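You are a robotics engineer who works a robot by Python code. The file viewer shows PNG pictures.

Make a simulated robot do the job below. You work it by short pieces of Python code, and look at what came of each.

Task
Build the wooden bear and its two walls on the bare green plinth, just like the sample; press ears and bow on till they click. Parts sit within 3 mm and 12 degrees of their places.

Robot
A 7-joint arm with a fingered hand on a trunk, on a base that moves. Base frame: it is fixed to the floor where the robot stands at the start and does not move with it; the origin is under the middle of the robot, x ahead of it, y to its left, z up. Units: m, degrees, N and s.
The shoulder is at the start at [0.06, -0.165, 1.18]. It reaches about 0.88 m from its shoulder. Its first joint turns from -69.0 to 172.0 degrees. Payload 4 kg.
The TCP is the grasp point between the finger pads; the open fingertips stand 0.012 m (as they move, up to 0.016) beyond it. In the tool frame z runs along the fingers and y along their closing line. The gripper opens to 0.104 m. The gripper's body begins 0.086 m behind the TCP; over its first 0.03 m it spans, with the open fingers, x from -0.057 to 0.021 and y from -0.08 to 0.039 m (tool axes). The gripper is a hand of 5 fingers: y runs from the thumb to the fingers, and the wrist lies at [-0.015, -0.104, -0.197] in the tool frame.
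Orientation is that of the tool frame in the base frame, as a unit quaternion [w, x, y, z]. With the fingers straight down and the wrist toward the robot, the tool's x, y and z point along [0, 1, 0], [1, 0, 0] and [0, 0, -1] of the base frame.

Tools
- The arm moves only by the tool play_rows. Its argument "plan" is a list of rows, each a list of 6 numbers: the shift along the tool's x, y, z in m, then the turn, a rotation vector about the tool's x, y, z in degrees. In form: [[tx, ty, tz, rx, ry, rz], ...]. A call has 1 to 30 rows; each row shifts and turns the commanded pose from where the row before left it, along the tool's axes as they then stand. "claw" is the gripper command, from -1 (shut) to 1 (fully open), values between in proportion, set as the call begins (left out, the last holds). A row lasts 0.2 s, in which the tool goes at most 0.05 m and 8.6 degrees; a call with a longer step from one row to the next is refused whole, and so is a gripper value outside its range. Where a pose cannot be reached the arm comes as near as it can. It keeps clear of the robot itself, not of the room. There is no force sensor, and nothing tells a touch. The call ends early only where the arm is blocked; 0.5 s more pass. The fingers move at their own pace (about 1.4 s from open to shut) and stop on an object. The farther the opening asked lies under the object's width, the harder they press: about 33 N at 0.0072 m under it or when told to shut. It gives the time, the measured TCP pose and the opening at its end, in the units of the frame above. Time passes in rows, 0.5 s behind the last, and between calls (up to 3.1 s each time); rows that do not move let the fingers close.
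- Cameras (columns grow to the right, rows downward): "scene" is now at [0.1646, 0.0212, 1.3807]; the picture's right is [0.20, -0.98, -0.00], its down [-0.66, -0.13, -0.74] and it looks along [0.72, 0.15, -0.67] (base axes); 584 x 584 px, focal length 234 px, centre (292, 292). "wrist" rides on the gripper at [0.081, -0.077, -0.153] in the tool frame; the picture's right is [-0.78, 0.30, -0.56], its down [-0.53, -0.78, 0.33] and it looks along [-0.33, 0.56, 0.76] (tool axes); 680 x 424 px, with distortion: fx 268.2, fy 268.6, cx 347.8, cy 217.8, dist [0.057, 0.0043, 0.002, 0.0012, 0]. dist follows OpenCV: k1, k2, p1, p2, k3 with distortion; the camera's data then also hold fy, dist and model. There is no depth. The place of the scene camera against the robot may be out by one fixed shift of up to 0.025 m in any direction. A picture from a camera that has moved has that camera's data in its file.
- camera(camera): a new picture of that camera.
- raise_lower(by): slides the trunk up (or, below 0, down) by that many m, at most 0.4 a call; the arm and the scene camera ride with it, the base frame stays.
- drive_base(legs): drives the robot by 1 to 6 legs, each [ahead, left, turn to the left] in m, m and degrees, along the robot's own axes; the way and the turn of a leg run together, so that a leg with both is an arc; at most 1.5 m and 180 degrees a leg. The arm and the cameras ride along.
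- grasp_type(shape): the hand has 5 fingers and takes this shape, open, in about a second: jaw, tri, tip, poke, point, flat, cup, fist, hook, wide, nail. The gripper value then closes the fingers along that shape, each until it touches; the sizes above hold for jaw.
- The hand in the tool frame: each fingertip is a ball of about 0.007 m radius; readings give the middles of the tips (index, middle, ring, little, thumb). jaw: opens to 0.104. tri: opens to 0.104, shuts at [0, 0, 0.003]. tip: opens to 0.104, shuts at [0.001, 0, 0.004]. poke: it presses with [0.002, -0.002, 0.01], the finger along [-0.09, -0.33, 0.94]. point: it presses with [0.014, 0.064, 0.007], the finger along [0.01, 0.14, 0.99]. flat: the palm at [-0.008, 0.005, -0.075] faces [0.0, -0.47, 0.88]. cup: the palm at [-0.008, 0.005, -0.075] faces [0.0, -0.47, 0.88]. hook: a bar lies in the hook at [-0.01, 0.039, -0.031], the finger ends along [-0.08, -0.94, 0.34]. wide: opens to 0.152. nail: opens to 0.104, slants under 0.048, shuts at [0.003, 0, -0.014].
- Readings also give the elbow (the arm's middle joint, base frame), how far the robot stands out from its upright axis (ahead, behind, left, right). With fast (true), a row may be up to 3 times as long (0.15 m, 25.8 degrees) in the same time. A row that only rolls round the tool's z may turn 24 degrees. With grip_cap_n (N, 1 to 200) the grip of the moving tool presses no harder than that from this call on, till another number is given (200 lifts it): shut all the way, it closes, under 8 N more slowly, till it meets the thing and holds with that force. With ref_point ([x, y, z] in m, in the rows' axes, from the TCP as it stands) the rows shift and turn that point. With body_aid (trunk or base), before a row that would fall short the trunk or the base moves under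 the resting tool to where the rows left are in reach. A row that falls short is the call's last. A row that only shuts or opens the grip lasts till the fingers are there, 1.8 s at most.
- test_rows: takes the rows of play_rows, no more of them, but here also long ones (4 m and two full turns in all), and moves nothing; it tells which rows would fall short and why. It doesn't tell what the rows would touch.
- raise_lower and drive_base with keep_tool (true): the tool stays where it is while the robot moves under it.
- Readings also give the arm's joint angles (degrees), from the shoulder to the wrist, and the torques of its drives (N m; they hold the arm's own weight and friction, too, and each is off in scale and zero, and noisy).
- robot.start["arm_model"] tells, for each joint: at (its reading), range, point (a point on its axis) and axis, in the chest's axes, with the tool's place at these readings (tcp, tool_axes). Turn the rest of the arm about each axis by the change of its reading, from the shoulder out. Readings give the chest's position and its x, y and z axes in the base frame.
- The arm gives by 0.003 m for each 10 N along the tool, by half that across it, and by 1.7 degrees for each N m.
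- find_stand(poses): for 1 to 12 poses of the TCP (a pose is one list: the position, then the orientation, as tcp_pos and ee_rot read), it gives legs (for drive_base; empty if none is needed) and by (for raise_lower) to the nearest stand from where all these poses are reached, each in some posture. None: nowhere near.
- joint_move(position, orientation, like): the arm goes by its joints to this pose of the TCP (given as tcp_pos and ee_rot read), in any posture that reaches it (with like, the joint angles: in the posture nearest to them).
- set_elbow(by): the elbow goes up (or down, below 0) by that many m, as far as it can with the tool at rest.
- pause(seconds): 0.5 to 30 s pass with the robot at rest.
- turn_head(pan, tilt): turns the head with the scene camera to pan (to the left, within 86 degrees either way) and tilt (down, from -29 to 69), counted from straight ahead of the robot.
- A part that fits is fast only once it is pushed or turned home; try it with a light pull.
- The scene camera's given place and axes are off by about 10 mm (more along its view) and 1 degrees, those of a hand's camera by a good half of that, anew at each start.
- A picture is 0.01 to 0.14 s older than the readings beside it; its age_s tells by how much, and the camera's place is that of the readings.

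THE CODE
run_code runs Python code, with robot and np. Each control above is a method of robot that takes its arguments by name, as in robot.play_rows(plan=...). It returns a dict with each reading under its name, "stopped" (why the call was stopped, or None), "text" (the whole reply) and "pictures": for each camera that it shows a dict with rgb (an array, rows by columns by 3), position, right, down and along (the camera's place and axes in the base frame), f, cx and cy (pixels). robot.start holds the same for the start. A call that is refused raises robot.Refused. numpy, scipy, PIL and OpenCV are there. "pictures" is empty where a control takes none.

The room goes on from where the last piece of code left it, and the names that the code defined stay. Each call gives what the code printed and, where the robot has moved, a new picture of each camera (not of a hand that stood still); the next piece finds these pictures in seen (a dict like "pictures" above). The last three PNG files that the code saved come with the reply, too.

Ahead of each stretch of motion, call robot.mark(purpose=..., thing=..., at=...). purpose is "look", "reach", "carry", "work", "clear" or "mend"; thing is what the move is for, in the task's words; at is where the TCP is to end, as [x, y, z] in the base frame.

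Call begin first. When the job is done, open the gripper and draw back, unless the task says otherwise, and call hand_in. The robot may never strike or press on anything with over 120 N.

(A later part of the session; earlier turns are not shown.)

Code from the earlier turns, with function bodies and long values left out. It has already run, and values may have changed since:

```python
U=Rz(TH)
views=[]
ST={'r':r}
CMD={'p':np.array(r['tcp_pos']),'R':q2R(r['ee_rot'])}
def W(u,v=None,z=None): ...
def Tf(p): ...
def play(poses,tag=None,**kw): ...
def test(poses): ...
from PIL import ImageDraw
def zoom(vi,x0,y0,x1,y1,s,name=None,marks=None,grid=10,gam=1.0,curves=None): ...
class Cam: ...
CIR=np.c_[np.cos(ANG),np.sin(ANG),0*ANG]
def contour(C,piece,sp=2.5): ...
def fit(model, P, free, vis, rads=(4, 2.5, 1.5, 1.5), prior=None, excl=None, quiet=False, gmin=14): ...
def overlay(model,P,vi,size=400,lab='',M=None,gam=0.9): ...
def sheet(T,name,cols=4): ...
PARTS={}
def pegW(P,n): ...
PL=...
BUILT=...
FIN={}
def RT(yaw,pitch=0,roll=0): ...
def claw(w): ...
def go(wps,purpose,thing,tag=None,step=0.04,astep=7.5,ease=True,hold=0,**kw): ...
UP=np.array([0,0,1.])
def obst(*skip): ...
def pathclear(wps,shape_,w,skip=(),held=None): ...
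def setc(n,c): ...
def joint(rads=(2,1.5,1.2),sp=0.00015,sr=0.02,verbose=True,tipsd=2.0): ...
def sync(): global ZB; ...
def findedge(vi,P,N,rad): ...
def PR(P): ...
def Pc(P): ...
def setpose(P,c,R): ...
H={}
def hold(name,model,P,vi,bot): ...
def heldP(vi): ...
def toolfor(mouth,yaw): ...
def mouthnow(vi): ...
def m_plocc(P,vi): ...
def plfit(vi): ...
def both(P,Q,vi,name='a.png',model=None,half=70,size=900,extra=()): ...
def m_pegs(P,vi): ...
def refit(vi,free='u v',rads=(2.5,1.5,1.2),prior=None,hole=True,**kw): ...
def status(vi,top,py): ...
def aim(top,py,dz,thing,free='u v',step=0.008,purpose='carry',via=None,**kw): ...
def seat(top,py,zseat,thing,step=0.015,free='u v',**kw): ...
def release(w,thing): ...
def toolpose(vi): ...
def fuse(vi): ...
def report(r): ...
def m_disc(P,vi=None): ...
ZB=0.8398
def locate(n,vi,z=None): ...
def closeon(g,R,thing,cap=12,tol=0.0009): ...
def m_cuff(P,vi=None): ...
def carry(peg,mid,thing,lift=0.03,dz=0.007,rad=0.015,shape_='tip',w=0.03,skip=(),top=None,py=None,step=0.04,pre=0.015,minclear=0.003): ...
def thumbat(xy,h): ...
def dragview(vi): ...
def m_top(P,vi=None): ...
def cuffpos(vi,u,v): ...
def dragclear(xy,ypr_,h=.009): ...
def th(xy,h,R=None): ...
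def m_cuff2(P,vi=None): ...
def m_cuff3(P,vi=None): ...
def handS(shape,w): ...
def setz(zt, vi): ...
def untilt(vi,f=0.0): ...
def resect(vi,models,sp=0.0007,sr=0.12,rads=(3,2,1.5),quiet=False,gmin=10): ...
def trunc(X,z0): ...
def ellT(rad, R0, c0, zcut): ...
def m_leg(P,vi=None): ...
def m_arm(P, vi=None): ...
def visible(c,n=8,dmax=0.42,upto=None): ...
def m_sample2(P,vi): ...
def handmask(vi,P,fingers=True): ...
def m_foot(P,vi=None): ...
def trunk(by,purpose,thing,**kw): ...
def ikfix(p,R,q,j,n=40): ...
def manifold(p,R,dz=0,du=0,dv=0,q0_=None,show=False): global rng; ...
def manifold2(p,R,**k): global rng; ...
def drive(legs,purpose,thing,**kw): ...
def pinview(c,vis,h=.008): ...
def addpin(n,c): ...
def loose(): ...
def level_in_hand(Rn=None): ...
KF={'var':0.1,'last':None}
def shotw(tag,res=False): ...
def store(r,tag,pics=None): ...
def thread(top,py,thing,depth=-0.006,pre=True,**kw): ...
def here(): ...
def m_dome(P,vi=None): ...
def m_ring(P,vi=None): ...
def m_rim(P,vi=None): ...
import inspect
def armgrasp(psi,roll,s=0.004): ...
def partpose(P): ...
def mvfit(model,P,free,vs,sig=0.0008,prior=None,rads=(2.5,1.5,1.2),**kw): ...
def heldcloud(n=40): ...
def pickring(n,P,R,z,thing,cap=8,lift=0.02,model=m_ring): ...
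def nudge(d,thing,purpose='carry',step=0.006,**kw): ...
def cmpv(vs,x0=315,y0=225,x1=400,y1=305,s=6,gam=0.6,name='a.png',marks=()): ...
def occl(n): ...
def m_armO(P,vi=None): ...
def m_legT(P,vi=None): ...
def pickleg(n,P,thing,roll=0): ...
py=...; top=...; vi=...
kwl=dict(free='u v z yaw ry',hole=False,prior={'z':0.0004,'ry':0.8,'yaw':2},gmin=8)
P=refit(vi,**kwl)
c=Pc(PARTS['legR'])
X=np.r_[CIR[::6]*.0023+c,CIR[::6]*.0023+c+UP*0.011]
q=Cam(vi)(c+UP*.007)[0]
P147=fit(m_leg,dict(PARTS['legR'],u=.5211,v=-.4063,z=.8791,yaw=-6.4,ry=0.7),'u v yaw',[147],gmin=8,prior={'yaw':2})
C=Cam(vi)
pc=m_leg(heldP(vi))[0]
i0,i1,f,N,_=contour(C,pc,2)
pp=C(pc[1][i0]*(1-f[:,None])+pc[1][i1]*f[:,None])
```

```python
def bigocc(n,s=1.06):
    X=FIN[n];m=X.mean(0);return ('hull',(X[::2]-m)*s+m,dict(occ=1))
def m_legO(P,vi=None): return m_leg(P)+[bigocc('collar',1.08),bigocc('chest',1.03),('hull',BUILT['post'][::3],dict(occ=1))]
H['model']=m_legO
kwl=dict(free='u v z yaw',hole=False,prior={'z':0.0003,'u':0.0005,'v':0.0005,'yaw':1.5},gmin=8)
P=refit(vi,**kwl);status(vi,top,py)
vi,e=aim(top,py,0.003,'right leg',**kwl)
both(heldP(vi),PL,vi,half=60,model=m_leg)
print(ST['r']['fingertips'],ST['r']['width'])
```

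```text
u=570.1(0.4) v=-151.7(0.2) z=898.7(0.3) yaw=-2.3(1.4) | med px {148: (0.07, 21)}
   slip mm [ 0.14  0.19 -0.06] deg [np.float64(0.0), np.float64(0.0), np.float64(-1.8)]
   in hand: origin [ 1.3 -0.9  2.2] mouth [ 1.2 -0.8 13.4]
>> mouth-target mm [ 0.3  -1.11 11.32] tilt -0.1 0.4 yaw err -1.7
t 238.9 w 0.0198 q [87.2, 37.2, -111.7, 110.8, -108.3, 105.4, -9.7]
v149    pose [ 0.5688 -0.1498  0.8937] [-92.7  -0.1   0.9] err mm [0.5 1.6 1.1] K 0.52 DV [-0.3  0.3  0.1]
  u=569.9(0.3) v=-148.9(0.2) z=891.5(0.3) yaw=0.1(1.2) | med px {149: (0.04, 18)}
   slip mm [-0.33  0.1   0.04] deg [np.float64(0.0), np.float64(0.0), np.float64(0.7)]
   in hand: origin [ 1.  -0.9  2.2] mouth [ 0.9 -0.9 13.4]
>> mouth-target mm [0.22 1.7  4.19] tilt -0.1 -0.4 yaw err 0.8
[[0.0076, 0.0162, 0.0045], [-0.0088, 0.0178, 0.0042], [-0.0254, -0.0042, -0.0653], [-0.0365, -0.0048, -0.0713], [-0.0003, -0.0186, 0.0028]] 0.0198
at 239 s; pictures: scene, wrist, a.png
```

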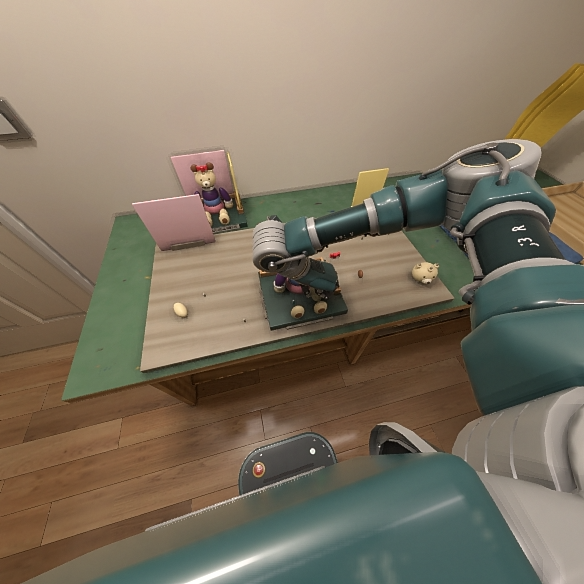

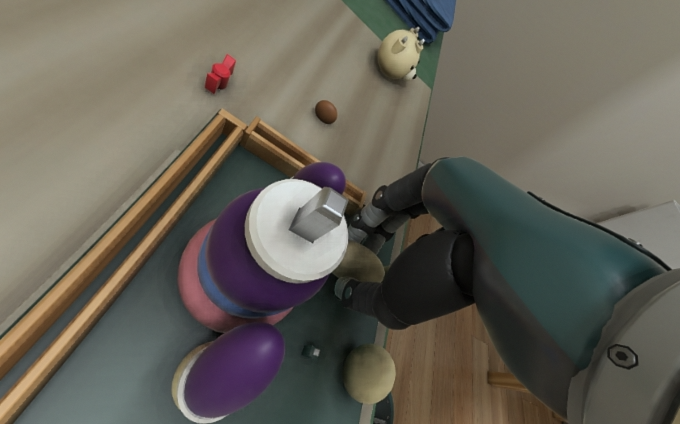

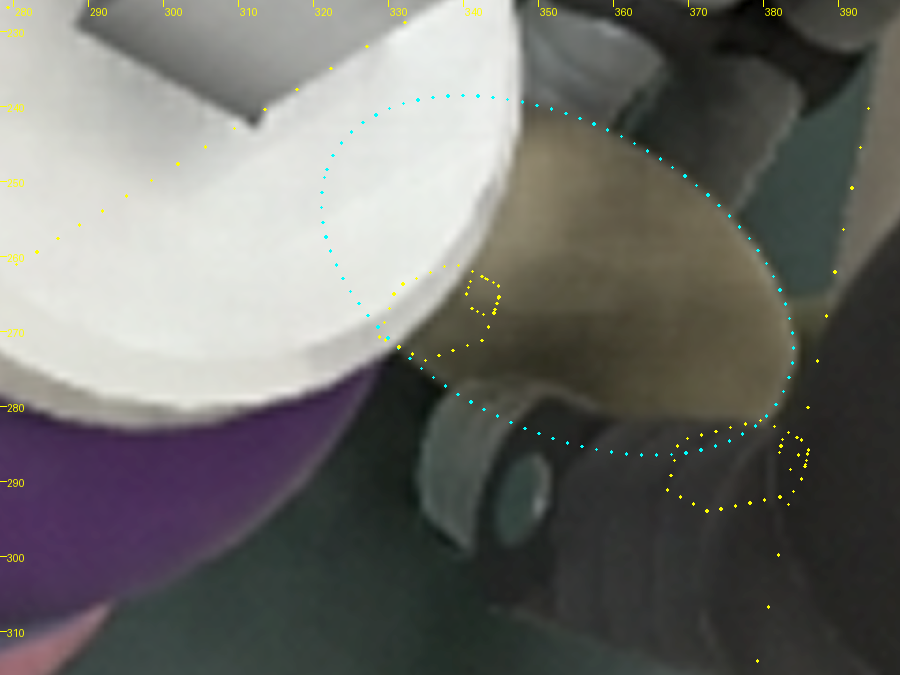

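```python
def slide(dxy,dz1,dz2,thing,purpose='carry',**kw):
    p0,R0=Tf(CMD['p']),U.T@CMD['R'];a=p0+[dxy[0],dxy[1],dz1];n=max(1,int(np.ceil(abs(dz2-dz1)/0.0035)))
    L=[(W(a),U@R0)]+[(W(a+UP*(dz2-dz1)*(i+1)/n),U@R0) for i in range(n)]
    robot.mark(purpose=purpose,thing=thing,at=[float(x) for x in L[-1][0]]);play(L);vi=shotw(thing);refit(vi,**kw);return vi
c0=H['c'].copy();vi=slide([-0.0001,-0.0012],-0.002,-0.0095,'right leg',**kwl);e=status(vi,top,py)
C=Cam(vi);cmpv([149,vi],marks=[(pp,'cyan')],gam=0.7)
print(ST['r']['fingertips'],ST['r']['width'],ST['r']['joint torques'],views[149]['r']['joint torques'])
```

```text
t 240.0 w 0.0197 q [87.1, 36.1, -115.0, 109.3, -108.9, 102.1, -9.0]
v150    pose [ 0.5691 -0.1516  0.8832] [-92.7  -0.2   0.9] err mm [ 0.5  0.2 -0.4] K 0.37 DV [ 0.  -0.5 -0.6]
  u=570.0(0.3) v=-150.7(0.2) z=881.1(0.3) yaw=0.0(1.3) | med px {150: (0.05, 12)}
   slip mm [-0.07 -0.02  0.02] deg [np.float64(0.0), np.float64(0.0), np.float64(-0.0)]
   in hand: origin [ 0.9 -0.9  2.1] mouth [ 0.8 -0.9 13.3]
>> mouth-target mm [ 0.37 -0.11 -6.23] tilt -0.0 -0.4 yaw err 0.7
[[0.0076, 0.0162, 0.0045], [-0.0088, 0.0178, 0.0042], [-0.0254, -0.0042, -0.0653], [-0.0365, -0.0048, -0.0713], [-0.0003, -0.0186, 0.0028]] 0.0197 [14.91, -0.14, 4.99, 0.76, -0.24, 0.61, -0.01] [14.71, 0.62, 5.54, 0.85, -0.16, 0.63, 0.0]
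at 240 s; pictures: scene, wrist, a.png
```

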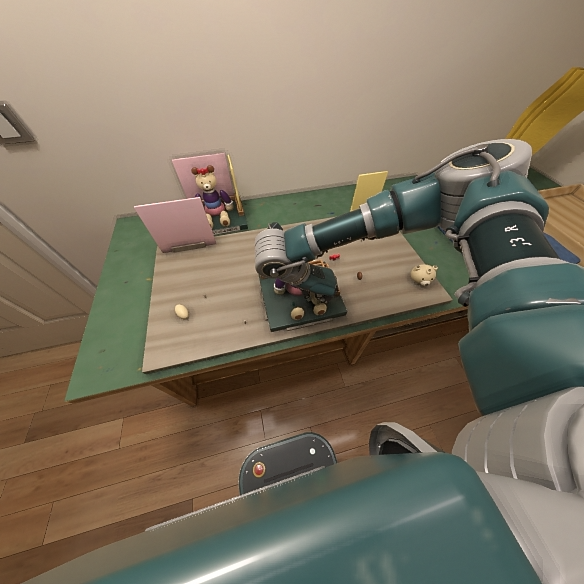

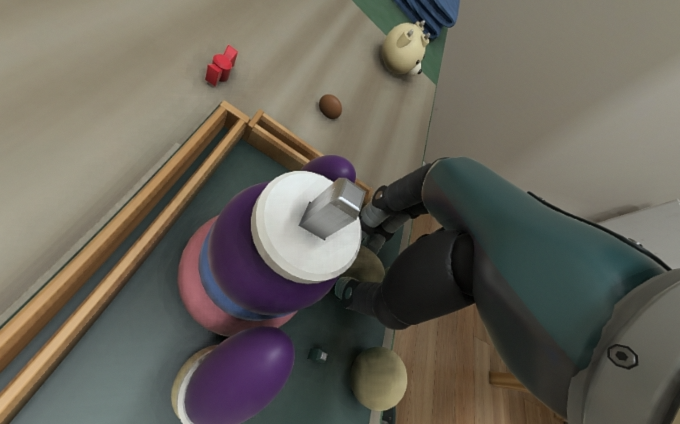

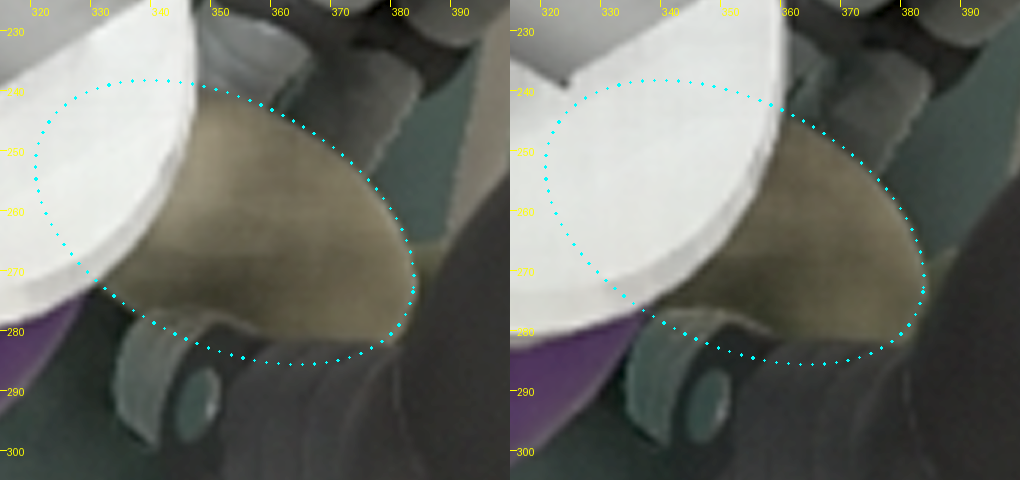

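```python
vi=nudge([-0.0002,0,-0.0058],'right leg',**kwl);e=status(vi,top,py)
vi=release(0.038,'right leg')
Pp=dict(PARTS['legR'],u=top[0],v=top[1],z=PL['pz']+0.0112,yaw=py,ry=0,rx=0)
both(Pp,PL,vi,model=m_leg,half=60)
P=PARTS['legL']
for dz in (0,-0.05,-0.1):
  for pitch in (0,8):
    R2=RT(P['yaw']-90,pitch,0);p2=np.array([P['u'],P['v'],0.8538]);print(dz,pitch,manifold(p2,R2,dz=dz))
p0,R0=here();R2=RT(P['yaw']-90)
test([(W(p0+UP*.1),U@R0),(W(p2+UP*.08),U@R2),(W(p2),U@R2)]);print(Tf(ST['r']['chest position']))
```

```text
t 240.6 w 0.0197 q [86.5, 35.8, -115.3, 108.7, -109.4, 101.7, -9.0]
v151    pose [ 0.5697 -0.1513  0.8771] [-92.6  -0.1   0.8] err mm [ 1.1  0.4 -0.6] K 0.29 DV [-0.9 -0.5  0.1]
  u=570.4(0.3) v=-150.3(0.3) z=875.0(0.3) yaw=0.1(1.4) | med px {151: (0.03, 8)}
   slip mm [-0.23  0.09  0.04] deg [np.float64(0.0), np.float64(0.0), np.float64(-0.0)]
   in hand: origin [ 0.7 -1.   2.1] mouth [ 0.6 -1.  13.3]
>> mouth-target mm [  0.71   0.29 -12.31] tilt -0.1 -0.4 yaw err 0.7
t 242.4 w 0.0399 q [86.5, 35.8, -115.3, 108.7, -109.4, 101.6, -9.0]
v152    pose [ 0.5695 -0.1512  0.8772] [-92.6  -0.1   0.8] err mm [ 0.6  0.4 -0.3] K 0 DV [-0.8 -0.5  0.1]
0 0 (np.float64(3.4), (2, array([  63.,  -20.,  -88.,   51., -144.,  109.,  -48.])))
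0 8 (-99, None)
-0.05 0 (np.float64(4.8), (2, array([  75.,  -18.,  -96.,   57., -126.,  109.,  -43.])))
-0.05 8 (-99, None)
-0.1 0 (np.float64(5.3), (2, array([  84.,  -18., -100.,   61., -115.,  110.,  -40.])))
-0.1 8 (np.float64(0.3), (6, array([  82.,  -22., -101.,   56., -121.,  115.,  -42.])))
every row is in reach
fingertips at the last pose, as now bent (base frame): [[0.513, 0.446, 0.85], [0.503, 0.433, 0.85], [0.466, 0.439, 0.91], [0.459, 0.429, 0.916], [0.464, 0.471, 0.851]]
[0.1234 0.0195 1.2405]
at 242 s; pictures: scene, wrist, a.png
```

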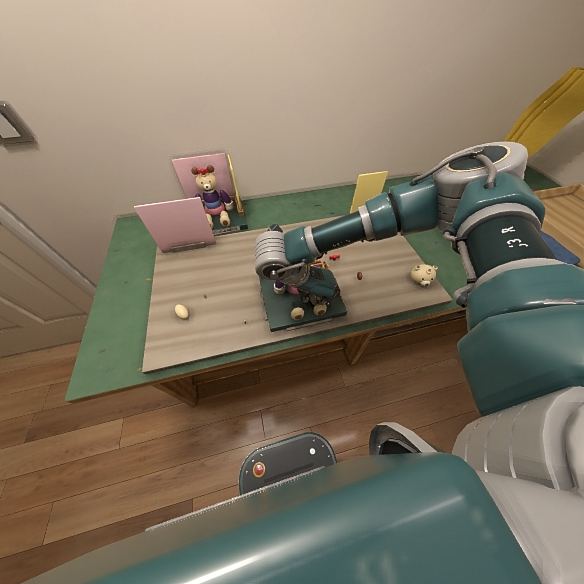

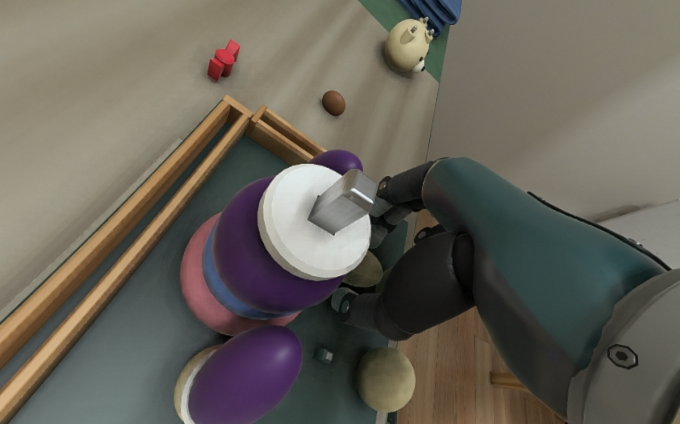

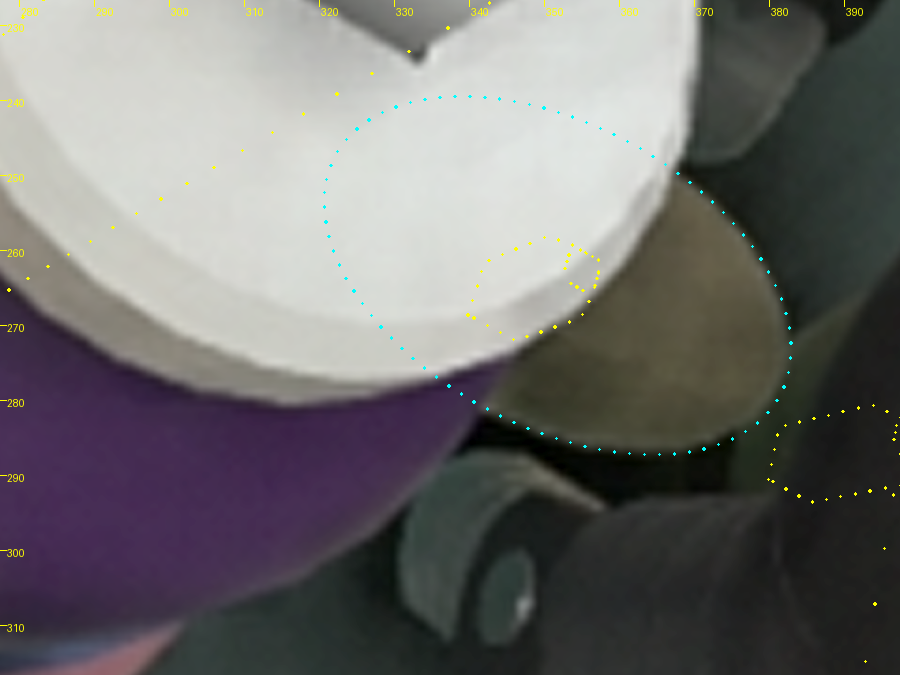

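```python
FIN['legR']=m_leg(Pp)[0][1][::4]
P=PARTS['legL'];Rb=RT(P['yaw']-90,-3);p0,R0=Tf(CMD['p']),U.T@CMD['R']
hv=np.array([P['u'],P['v'],0.895])
wps=[(p0+[-0.002,0,0.045],R0),(np.array([0.56,-0.07,0.955]),RT(-86,-1)),(np.array([0.61,0.15,0.935]),RT(-68,-3)),(hv,Rb)]
assert pathclear(wps,'tri',0.044,['lR','legR'])>0.003
vi=go(wps,'reach','left leg',claw=claw(0.046),astep=8,step=0.045)
P=fit(m_legT,P,'u v yaw',[vi],gmin=8)
overlay(m_leg,P,vi,size=500,M=fit.M).save('a.png')
```

```text
clearance (np.float64(0.0125), 'footR', array([ 0.569, -0.152,  0.882]))
t 245.1 w 0.0465 q [77.6, -16.4, -99.0, 60.2, -119.4, 105.8, -40.2]
v153    pose [0.6315 0.2076 0.896 ] [-61.6  -3.1  -0.1] err mm [-2.3  1.6  1. ] K 0.99 DV [0. 0. 0.]
  u=634.5(0.1) v=205.8(0.1) yaw=27.1(0.3) | med px {153: (0.07, 40)}
at 245 s; pictures: scene, wrist, a.png
```

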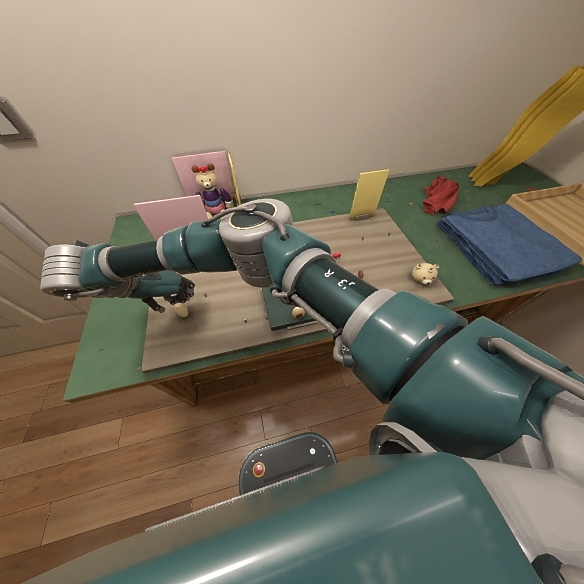

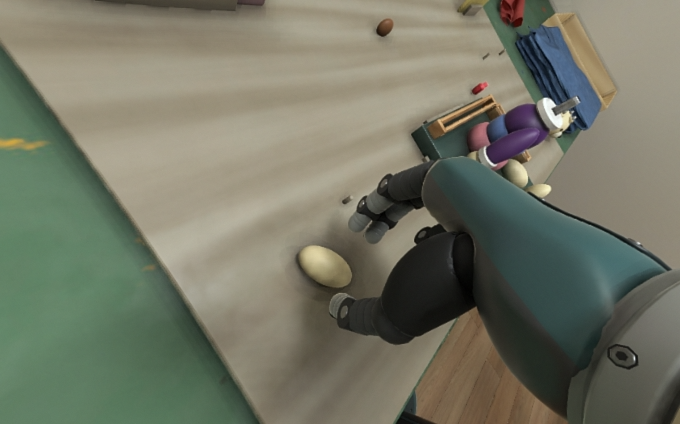

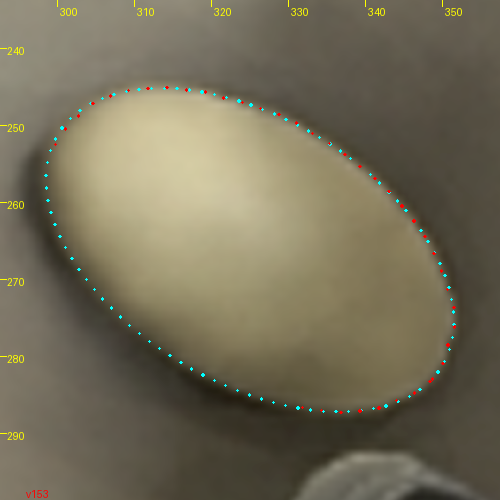

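```python
src=inspect.getsource(pickleg).replace("R=RT(P['yaw']-90,0,roll)","R=RT(P['yaw']-90,pitch,roll)").replace("roll=0)","roll=0,pitch=0)").replace(";addpin(n,Pc(P))","").replace("0.8502","0.8507").replace("UP*0.028","UP*0.02")
exec(src)
vi,P,ok=pickleg('legL',dict(P,yaw=27.5),'left leg',pitch=-2.5)
```

```text
t 247.1 w 0.0465 q [72.3, -17.3, -99.6, 55.4, -124.7, 103.1, -41.5]
v154    pose [0.6366 0.2038 0.8521] [-62.1  -2.6   0.2] err mm [ 2.  -1.9 -2.2] K 0.66 DV [0. 0. 0.]
  u=633.4(0.3) v=207.1(0.2) yaw=25.4(1.1) | med px {154: (0.09, 29)}
part in tool [-1.3 -4.4  1.5]
at 247 s; pictures: scene, wrist, c.png
```

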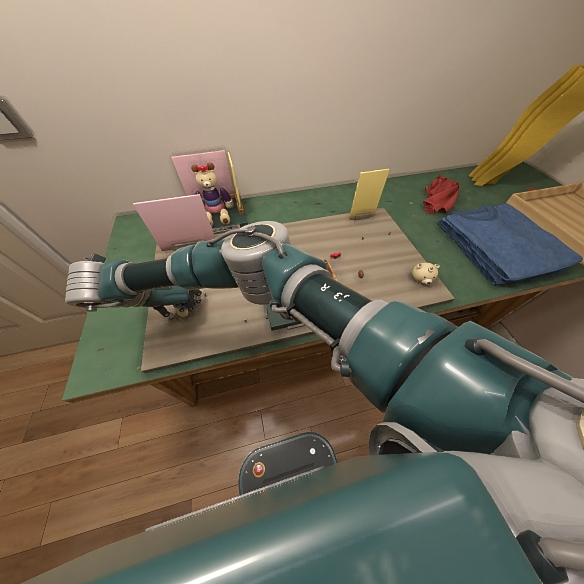

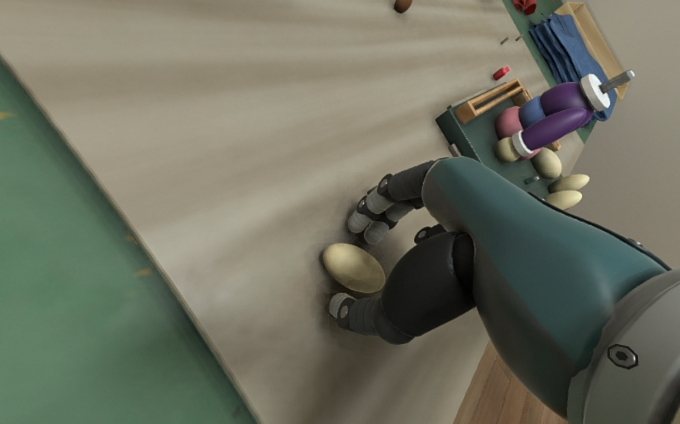

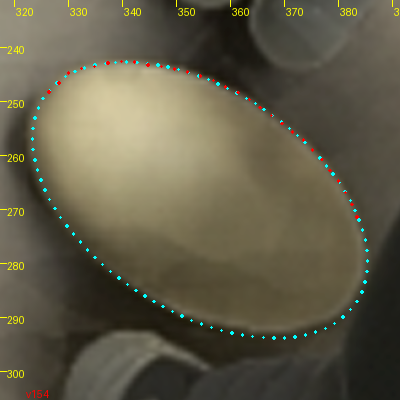

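```python
p0,R0=Tf(CMD['p']),U.T@CMD['R'];PARTS['legL']=P
vi=closeon(p0+R0@[-0.0008,-0.003,-0.0008],R0,'left leg',cap=8)
P=fit(m_legT,dict(P,yaw=27),'u v yaw',[vi],gmin=8,prior={'yaw':4});hold('legL',m_leg,P,vi,[0,0,-P['zb']])
overlay(m_leg,P,vi,size=500,M=fit.M).save('a.png')
p0,R0=Tf(CMD['p']),U.T@CMD['R']
vi=go([(p0+UP*0.02,R0)],'carry','left leg',step=0.009,ease=False)
P=refit(vi,'u v z yaw ry',hole=False,prior={'z':0.0007,'ry':1.5,'yaw':2},gmin=8)
overlay(m_leg,P,vi,size=500,M=fit.M).save('b.png');print(ST['r']['fingertips'],ST['r']['width'])
```

```text
corr mm 3.2
t 248.7 w 0.0227 q [72.3, -17.6, -99.5, 55.6, -124.6, 103.4, -41.1]
[0.0094, 0.0156, 0.0034] [-0.0079, 0.0152, 0.0042] [-0.0004, -0.0219, 0.0029]
v155    pose [0.6339 0.2065 0.8547] [-62.1  -2.6   0.2] err mm [ 0.  -0.2  0.9] K 0.41 DV [0. 0. 0.]
  u=632.7(0.3) v=209.6(0.1) yaw=21.7(1.1) | med px {155: (0.08, 31)}
   in hand: origin [ 0.4 -3.1  4. ] mouth [ 0.3 -2.6 15.2]
t 249.8 w 0.021 q [74.4, -16.8, -98.3, 57.9, -123.4, 105.4, -40.9]
v156    pose [0.6353 0.2064 0.8753] [-62.1  -2.6   0.2] err mm [ 1.4 -0.3  1.2] K 0.38 DV [0. 0. 0.]
  u=635.0(0.1) v=209.4(0.4) z=871.9(0.6) yaw=21.2(0.9) ry=0.5(1.2) | med px {156: (0.04, 45)}
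   slip mm [ 0.98 -0.09  0.41] deg [np.float64(0.0), np.float64(0.5), np.float64(-0.4)]
   in hand: origin [ 1.2 -2.6  3.6] mouth [ 1.1 -2.2 14.8]
[[0.0094, 0.0156, 0.0034], [-0.0087, 0.0151, 0.004], [-0.0248, -0.0064, -0.0646], [-0.0361, -0.006, -0.0692], [0.0009, -0.0202, 0.0025]] 0.021
at 250 s; pictures: scene, wrist, a.png, b.png
```

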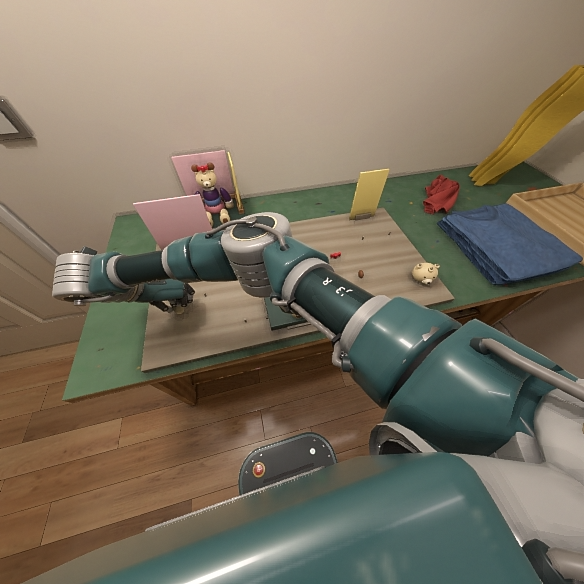

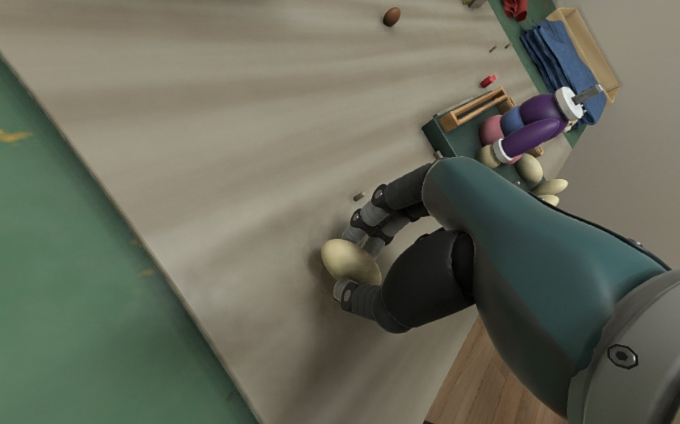

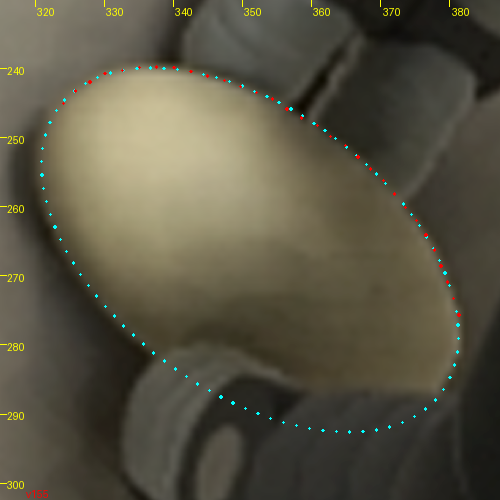

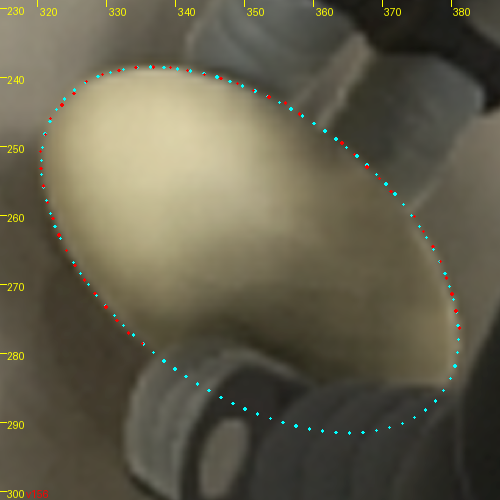

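```python
P=heldP(vi);P.update(yaw=P['yaw']+1.5,ry=0.1);hold('legL',m_leg,P,vi,[0,0,-0.0112]);vlift=vi
C=Cam(vi);pc=m_leg(heldP(vi))[0];i0,i1,f,N,_=contour(C,pc,2);pp=C(pc[1][i0]*(1-f[:,None])+pc[1][i1]*f[:,None])
vi,top,py=carry('lL',[(0.61,0.12,0.93),(0.573,-0.04,0.945)],'left leg',lift=0.015,dz=0.010,rad=0.014,shape_='tri',w=0.022,pre=0.022)
def m_legO(P,vi=None): return m_leg(P)+[bigocc('armL',1.1),bigocc('cuffL',1.08)]
H['model']=m_legO
P=refit(vi,**kwl);status(vi,top,py)
both(P,PL,vi,half=70,model=m_leg)
print(ST['r']['fingertips'],ST['r']['width'])
```

```text
in hand: origin [ 1.2 -2.6  3.6] mouth [ 1.1 -2.1 14.8]
hover [ 0.5694 -0.0932  0.9008] [-85.4746  -2.539    0.2543]
clearance (np.float64(0.011800000000000001), 'lL', array([ 0.569, -0.093,  0.901]))
t 253.2 w 0.0202 q [94.9, 27.0, -120.2, 110.3, -102.0, 96.5, -8.6]
v157    pose [ 0.5685 -0.0942  0.9002] [-85.6  -2.4   0.3] err mm [-1.  -0.9 -0.6] K 0.98 DV [ 0.3 -0.6  0.7]
  u=569.5(0.1) v=-90.8(0.2) z=896.9(0.3) yaw=-0.5(0.4) | med px {157: (0.08, 50)}
   slip mm [0.01 0.52 0.12] deg [np.float64(0.0), np.float64(0.0), np.float64(0.3)]
   in hand: origin [ 1.2 -3.1  3.5] mouth [ 1.2 -2.6 14.7]
>> mouth-target mm [-0.93 -0.44  9.53] tilt -0.2 -0.1 yaw err 0.1
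[[0.0094, 0.0156, 0.0034], [-0.0088, 0.0142, 0.0041], [-0.0261, -0.0034, -0.0652], [-0.0366, -0.0061, -0.0709], [0.0001, -0.0212, 0.0033]] 0.0202
at 253 s; pictures: scene, wrist, a.png
```

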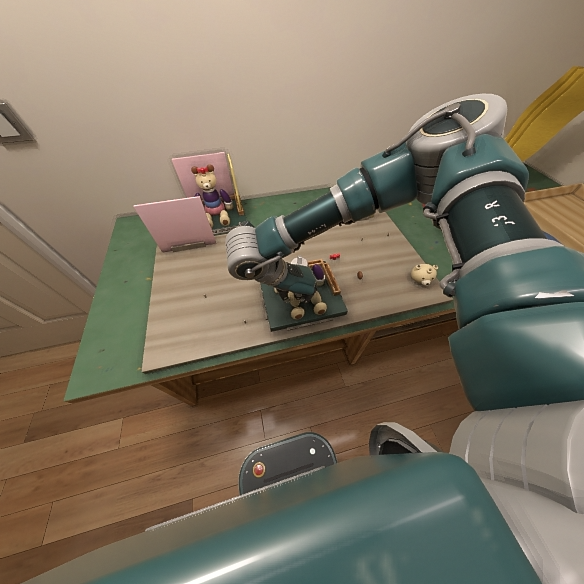

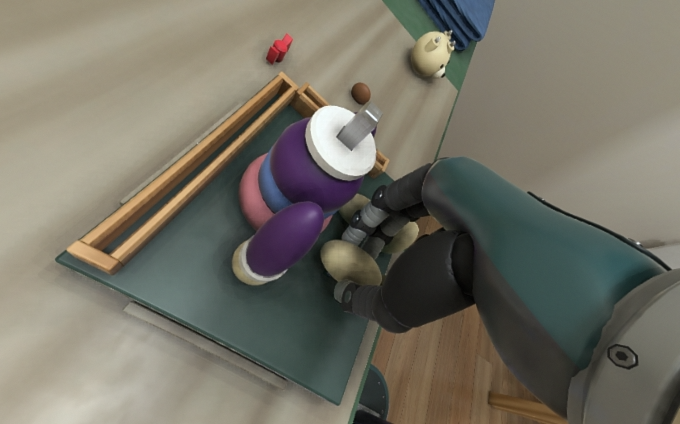

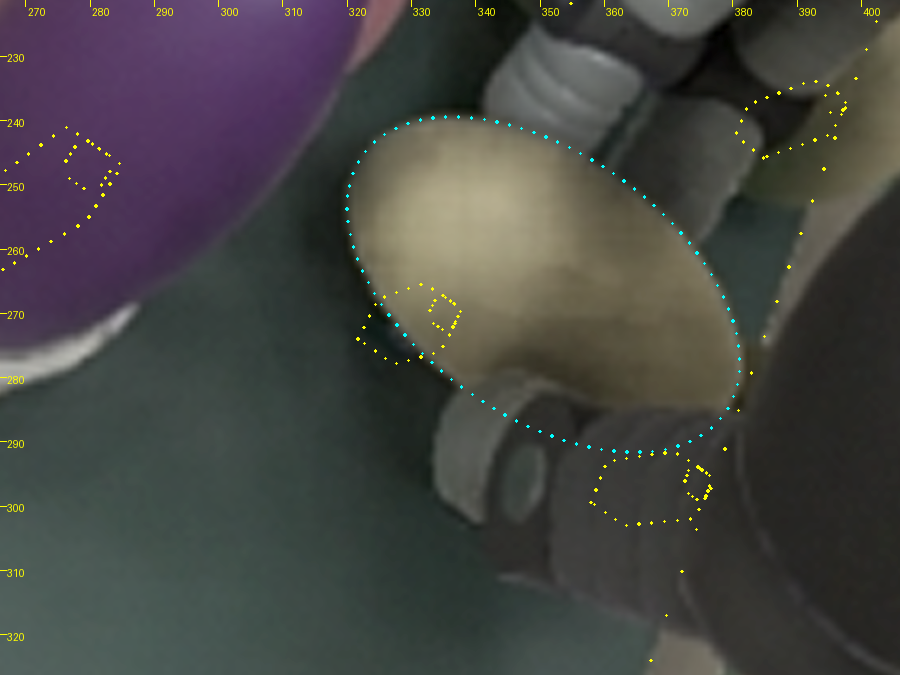

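```python
src=inspect.getsource(shotw).replace("KF['var']+=(0.012*d)**2+0.01;K=KF['var']/(KF['var']+0.33)","KF['var']+=(0.0025*d)**2+0.02;K=KF['var']/(KF['var']+0.33+min(1.2,0.008*d)**2)")
assert '0.0025' in src
exec(src)
CMD['p']=CMD['p']-W(np.array([-0.001,-0.0009,-0.0006])*0.7);KF['last']=(CMD['p'].copy(),CMD['R'].copy())
vi,e=aim(top,py,0.003,'left leg',**kwl)
ok=False
if np.hypot(*e[:2])<0.0015:
    c0=H['c'].copy();vi=slide(-e[:2]*0.5,-0.001,-0.006-e[2],'left leg',**kwl);e=status(vi,top,py);ok=e[2]<-0.004 and np.linalg.norm(H['c']-c0)<0.001
cmpv([157,vi],marks=[(pp,'cyan')],gam=0.7);print(ok,ST['r']['fingertips'],ST['r']['width'])
```

```text
t 253.8 w 0.0202 q [94.2, 26.8, -120.5, 109.7, -102.6, 96.0, -8.6]
v158    pose [ 0.569  -0.0944  0.8939] [-85.6  -2.4   0.4] err mm [-0.4 -0.7  0.3] K 0.51 DV [ 0.1 -0.6 -0.3]
  u=570.0(0.1) v=-91.0(0.2) z=890.7(0.3) yaw=-0.5(0.4) | med px {158: (0.07, 49)}
   slip mm [0.04 0.07 0.1 ] deg [np.float64(0.0), np.float64(0.0), np.float64(0.1)]
   in hand: origin [ 1.3 -3.2  3.4] mouth [ 1.2 -2.7 14.6]
>> mouth-target mm [-0.38 -0.61  3.36] tilt -0.1 -0.1 yaw err 0.2
t 255.1 w 0.0199 q [93.2, 26.4, -120.9, 109.2, -103.4, 95.4, -8.2]
v159    pose [ 0.5685 -0.0942  0.8846] [-85.6  -2.4   0.3] err mm [-0.9 -0.4  0.2] K 0.36 DV [-0.3 -0.8  0.9]
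  u=569.8(0.1) v=-90.8(0.2) z=881.2(0.3) yaw=-2.3(0.4) | med px {159: (0.1, 43)}
   slip mm [ 0.29 -0.09 -0.15] deg [np.float64(0.0), np.float64(0.0), np.float64(-1.9)]
   in hand: origin [ 1.6 -3.1  3.5] mouth [ 1.5 -2.6 14.7]
>> mouth-target mm [-0.59 -0.46 -6.1 ] tilt -0.2 -0.0 yaw err -1.7
True [[0.0094, 0.0156, 0.0034], [-0.0088, 0.0142, 0.0041], [-0.0261, -0.0034, -0.0652], [-0.0366, -0.0061, -0.0709], [0.0001, -0.0212, 0.0033]] 0.0199
at 255 s; pictures: scene, wrist, a.png
```

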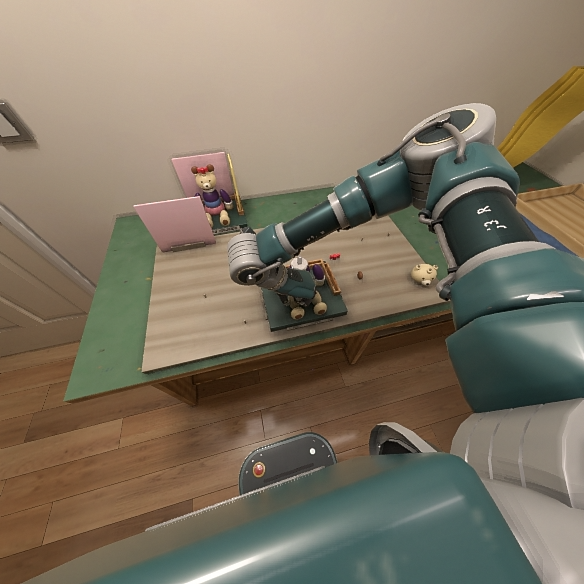

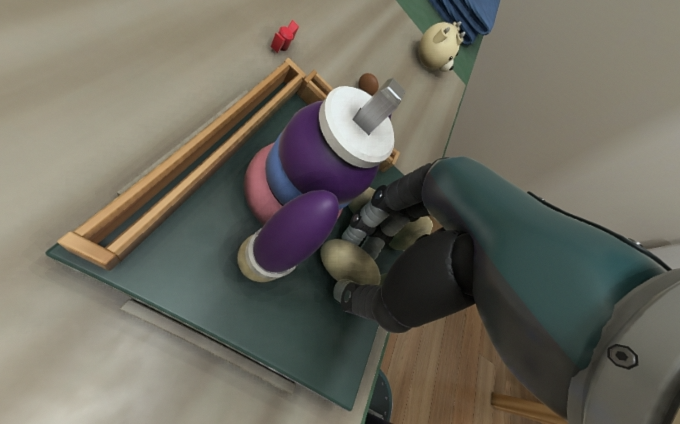

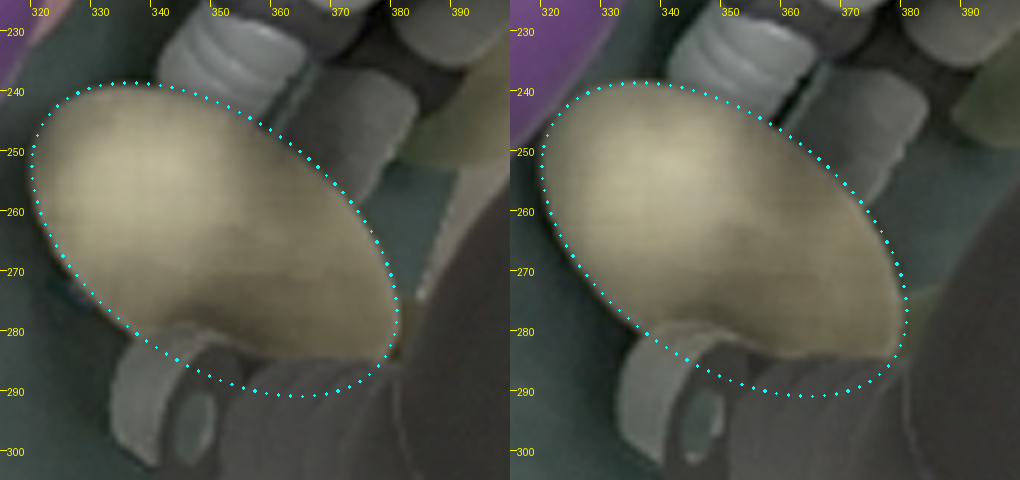

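```python
vi=nudge([0.0002,0.0002,-0.006],'left leg',**kwl);e=status(vi,top,py)
vi=release(0.038,'left leg')
Pp=dict(PARTS['legL'],u=top[0],v=top[1],z=PL['pz']+0.0112,yaw=py,ry=0,rx=0);FIN['legL']=m_leg(Pp)[0][1][::4]
Pf=fit(m_leg,Pp,'u v z yaw',[vi],gmin=8,prior={'z':0.0005});print('seat err mm',((Pc(Pf)-Pc(Pp))*1000).round(1))
both(Pp,PL,vi,model=m_leg,half=60)
c=Pc(PARTS['head'])+[0,0,0.008];vs=visible(c,n=12,dmax=0.5);print(vs)
ims=[]
for v in vs[:8]:
    C=Cam(v);q=C(c)[0];h=0.05*268/((c-C.c)@C.R[2]);I=zoom(v,q[0]-h,q[1]-h,q[0]+h,q[1]+h,380/2/h,gam=0.9,grid=20).resize((380,380));ImageDraw.Draw(I).text((24,365),f'v{v}',fill='red');ims.append(I)
sheet(ims,'b.png')
```

```text
t 255.8 w 0.0199 q [92.5, 26.2, -121.2, 108.6, -104.0, 95.0, -8.1]
v160    pose [ 0.569  -0.0941  0.8795] [-85.6  -2.4   0.4] err mm [-0.3 -0.4  1. ] K 0.3 DV [-0.7 -1.   1. ]
  u=570.3(0.2) v=-90.8(0.2) z=876.1(0.3) yaw=-1.9(0.5) | med px {160: (0.05, 40)}
   slip mm [-0.06 -0.01  0.03] deg [np.float64(0.0), np.float64(0.0), np.float64(0.5)]
   in hand: origin [ 1.5 -3.1  3.5] mouth [ 1.5 -2.6 14.7]
>> mouth-target mm [ -0.14  -0.41 -11.22] tilt -0.1 -0.2 yaw err -1.2
t 257.6 w 0.0375 q [92.5, 26.2, -121.2, 108.6, -104.0, 95.0, -8.1]
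v161    pose [ 0.5683 -0.094   0.8794] [-85.6  -2.4   0.4] err mm [-0.8 -0.2  0.6] K 0 DV [-0.2 -1.1  0.6]
  u=571.0(0.2) v=-90.8(0.2) z=873.1(0.3) yaw=-1.5(0.3) | med px {161: (0.07, 56)}
seat err mm [ 0.6 -0.4  0.3]
[145, 144, 9, 29]
at 258 s; pictures: scene, wrist, a.png, b.png
```

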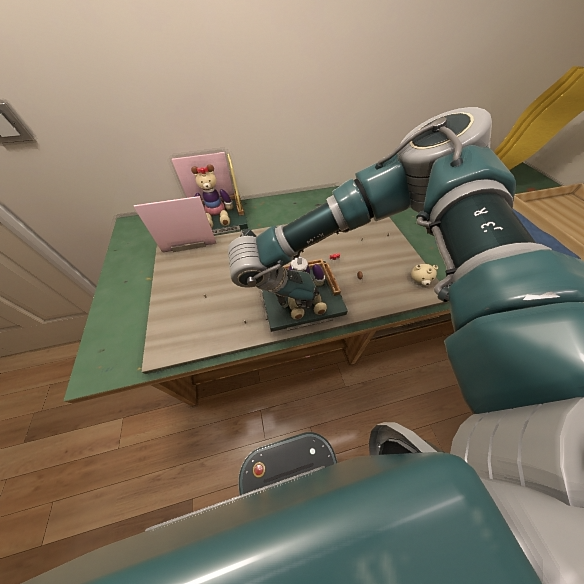

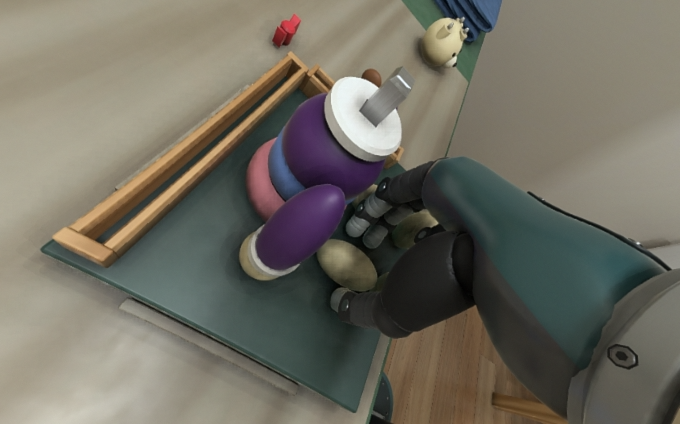

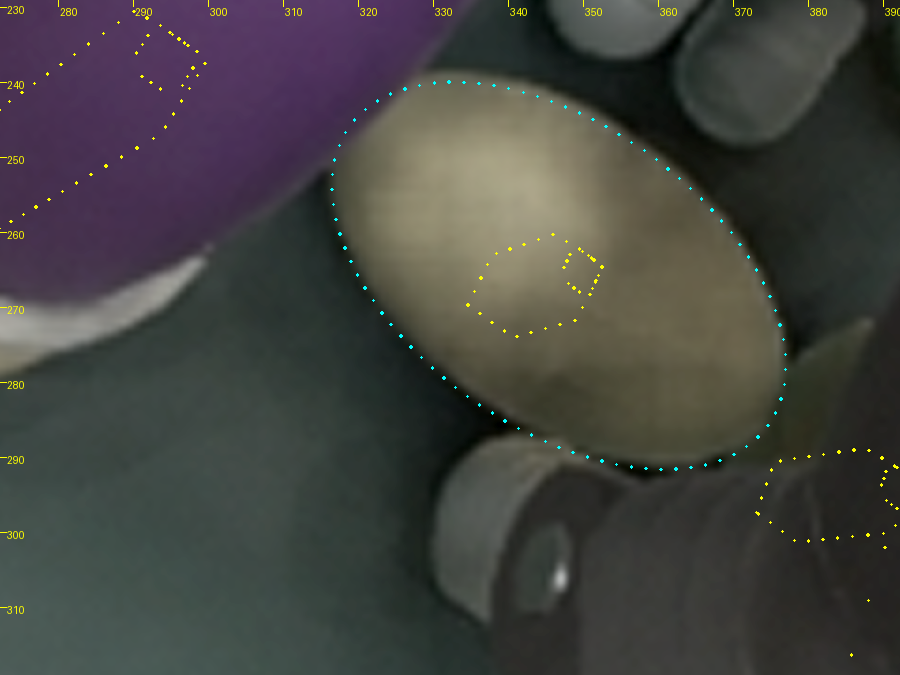

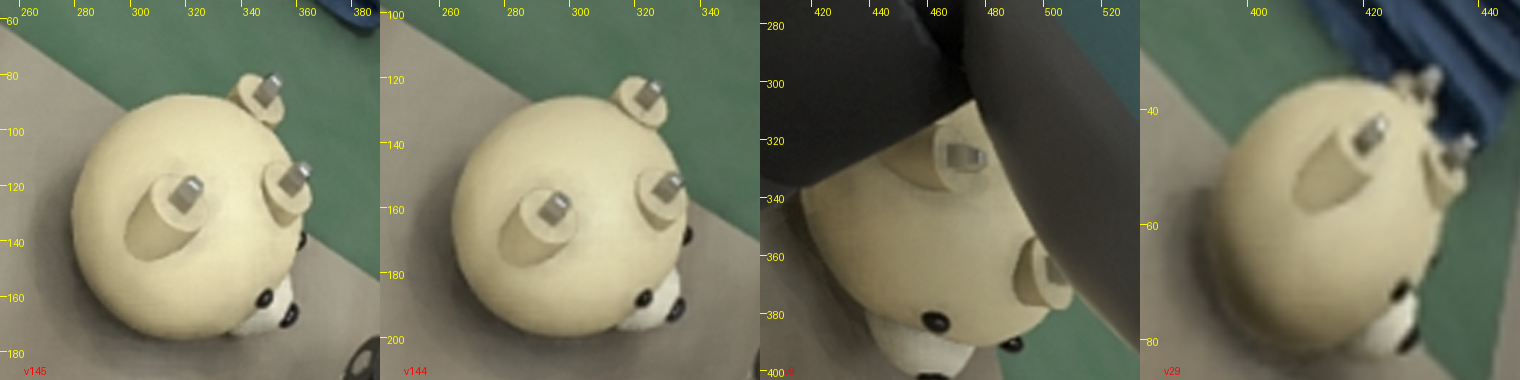

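```python
ims=[]
for v in [145,147,139,143,148,161,9,8]:
    C=Cam(v);q=C(c+[0,0,0.005])[0];h=0.045*268/((c-C.c)@C.R[2]);I=zoom(v,q[0]-h,q[1]-h,q[0]+h,q[1]+h,480/2/h,gam=0.9,grid=10).resize((480,480));ImageDraw.Draw(I).text((24,465),f'v{v}',fill='red');ims.append(I)
sheet(ims,'b.png')
```

```text
at 258 s; pictures: b.png
```

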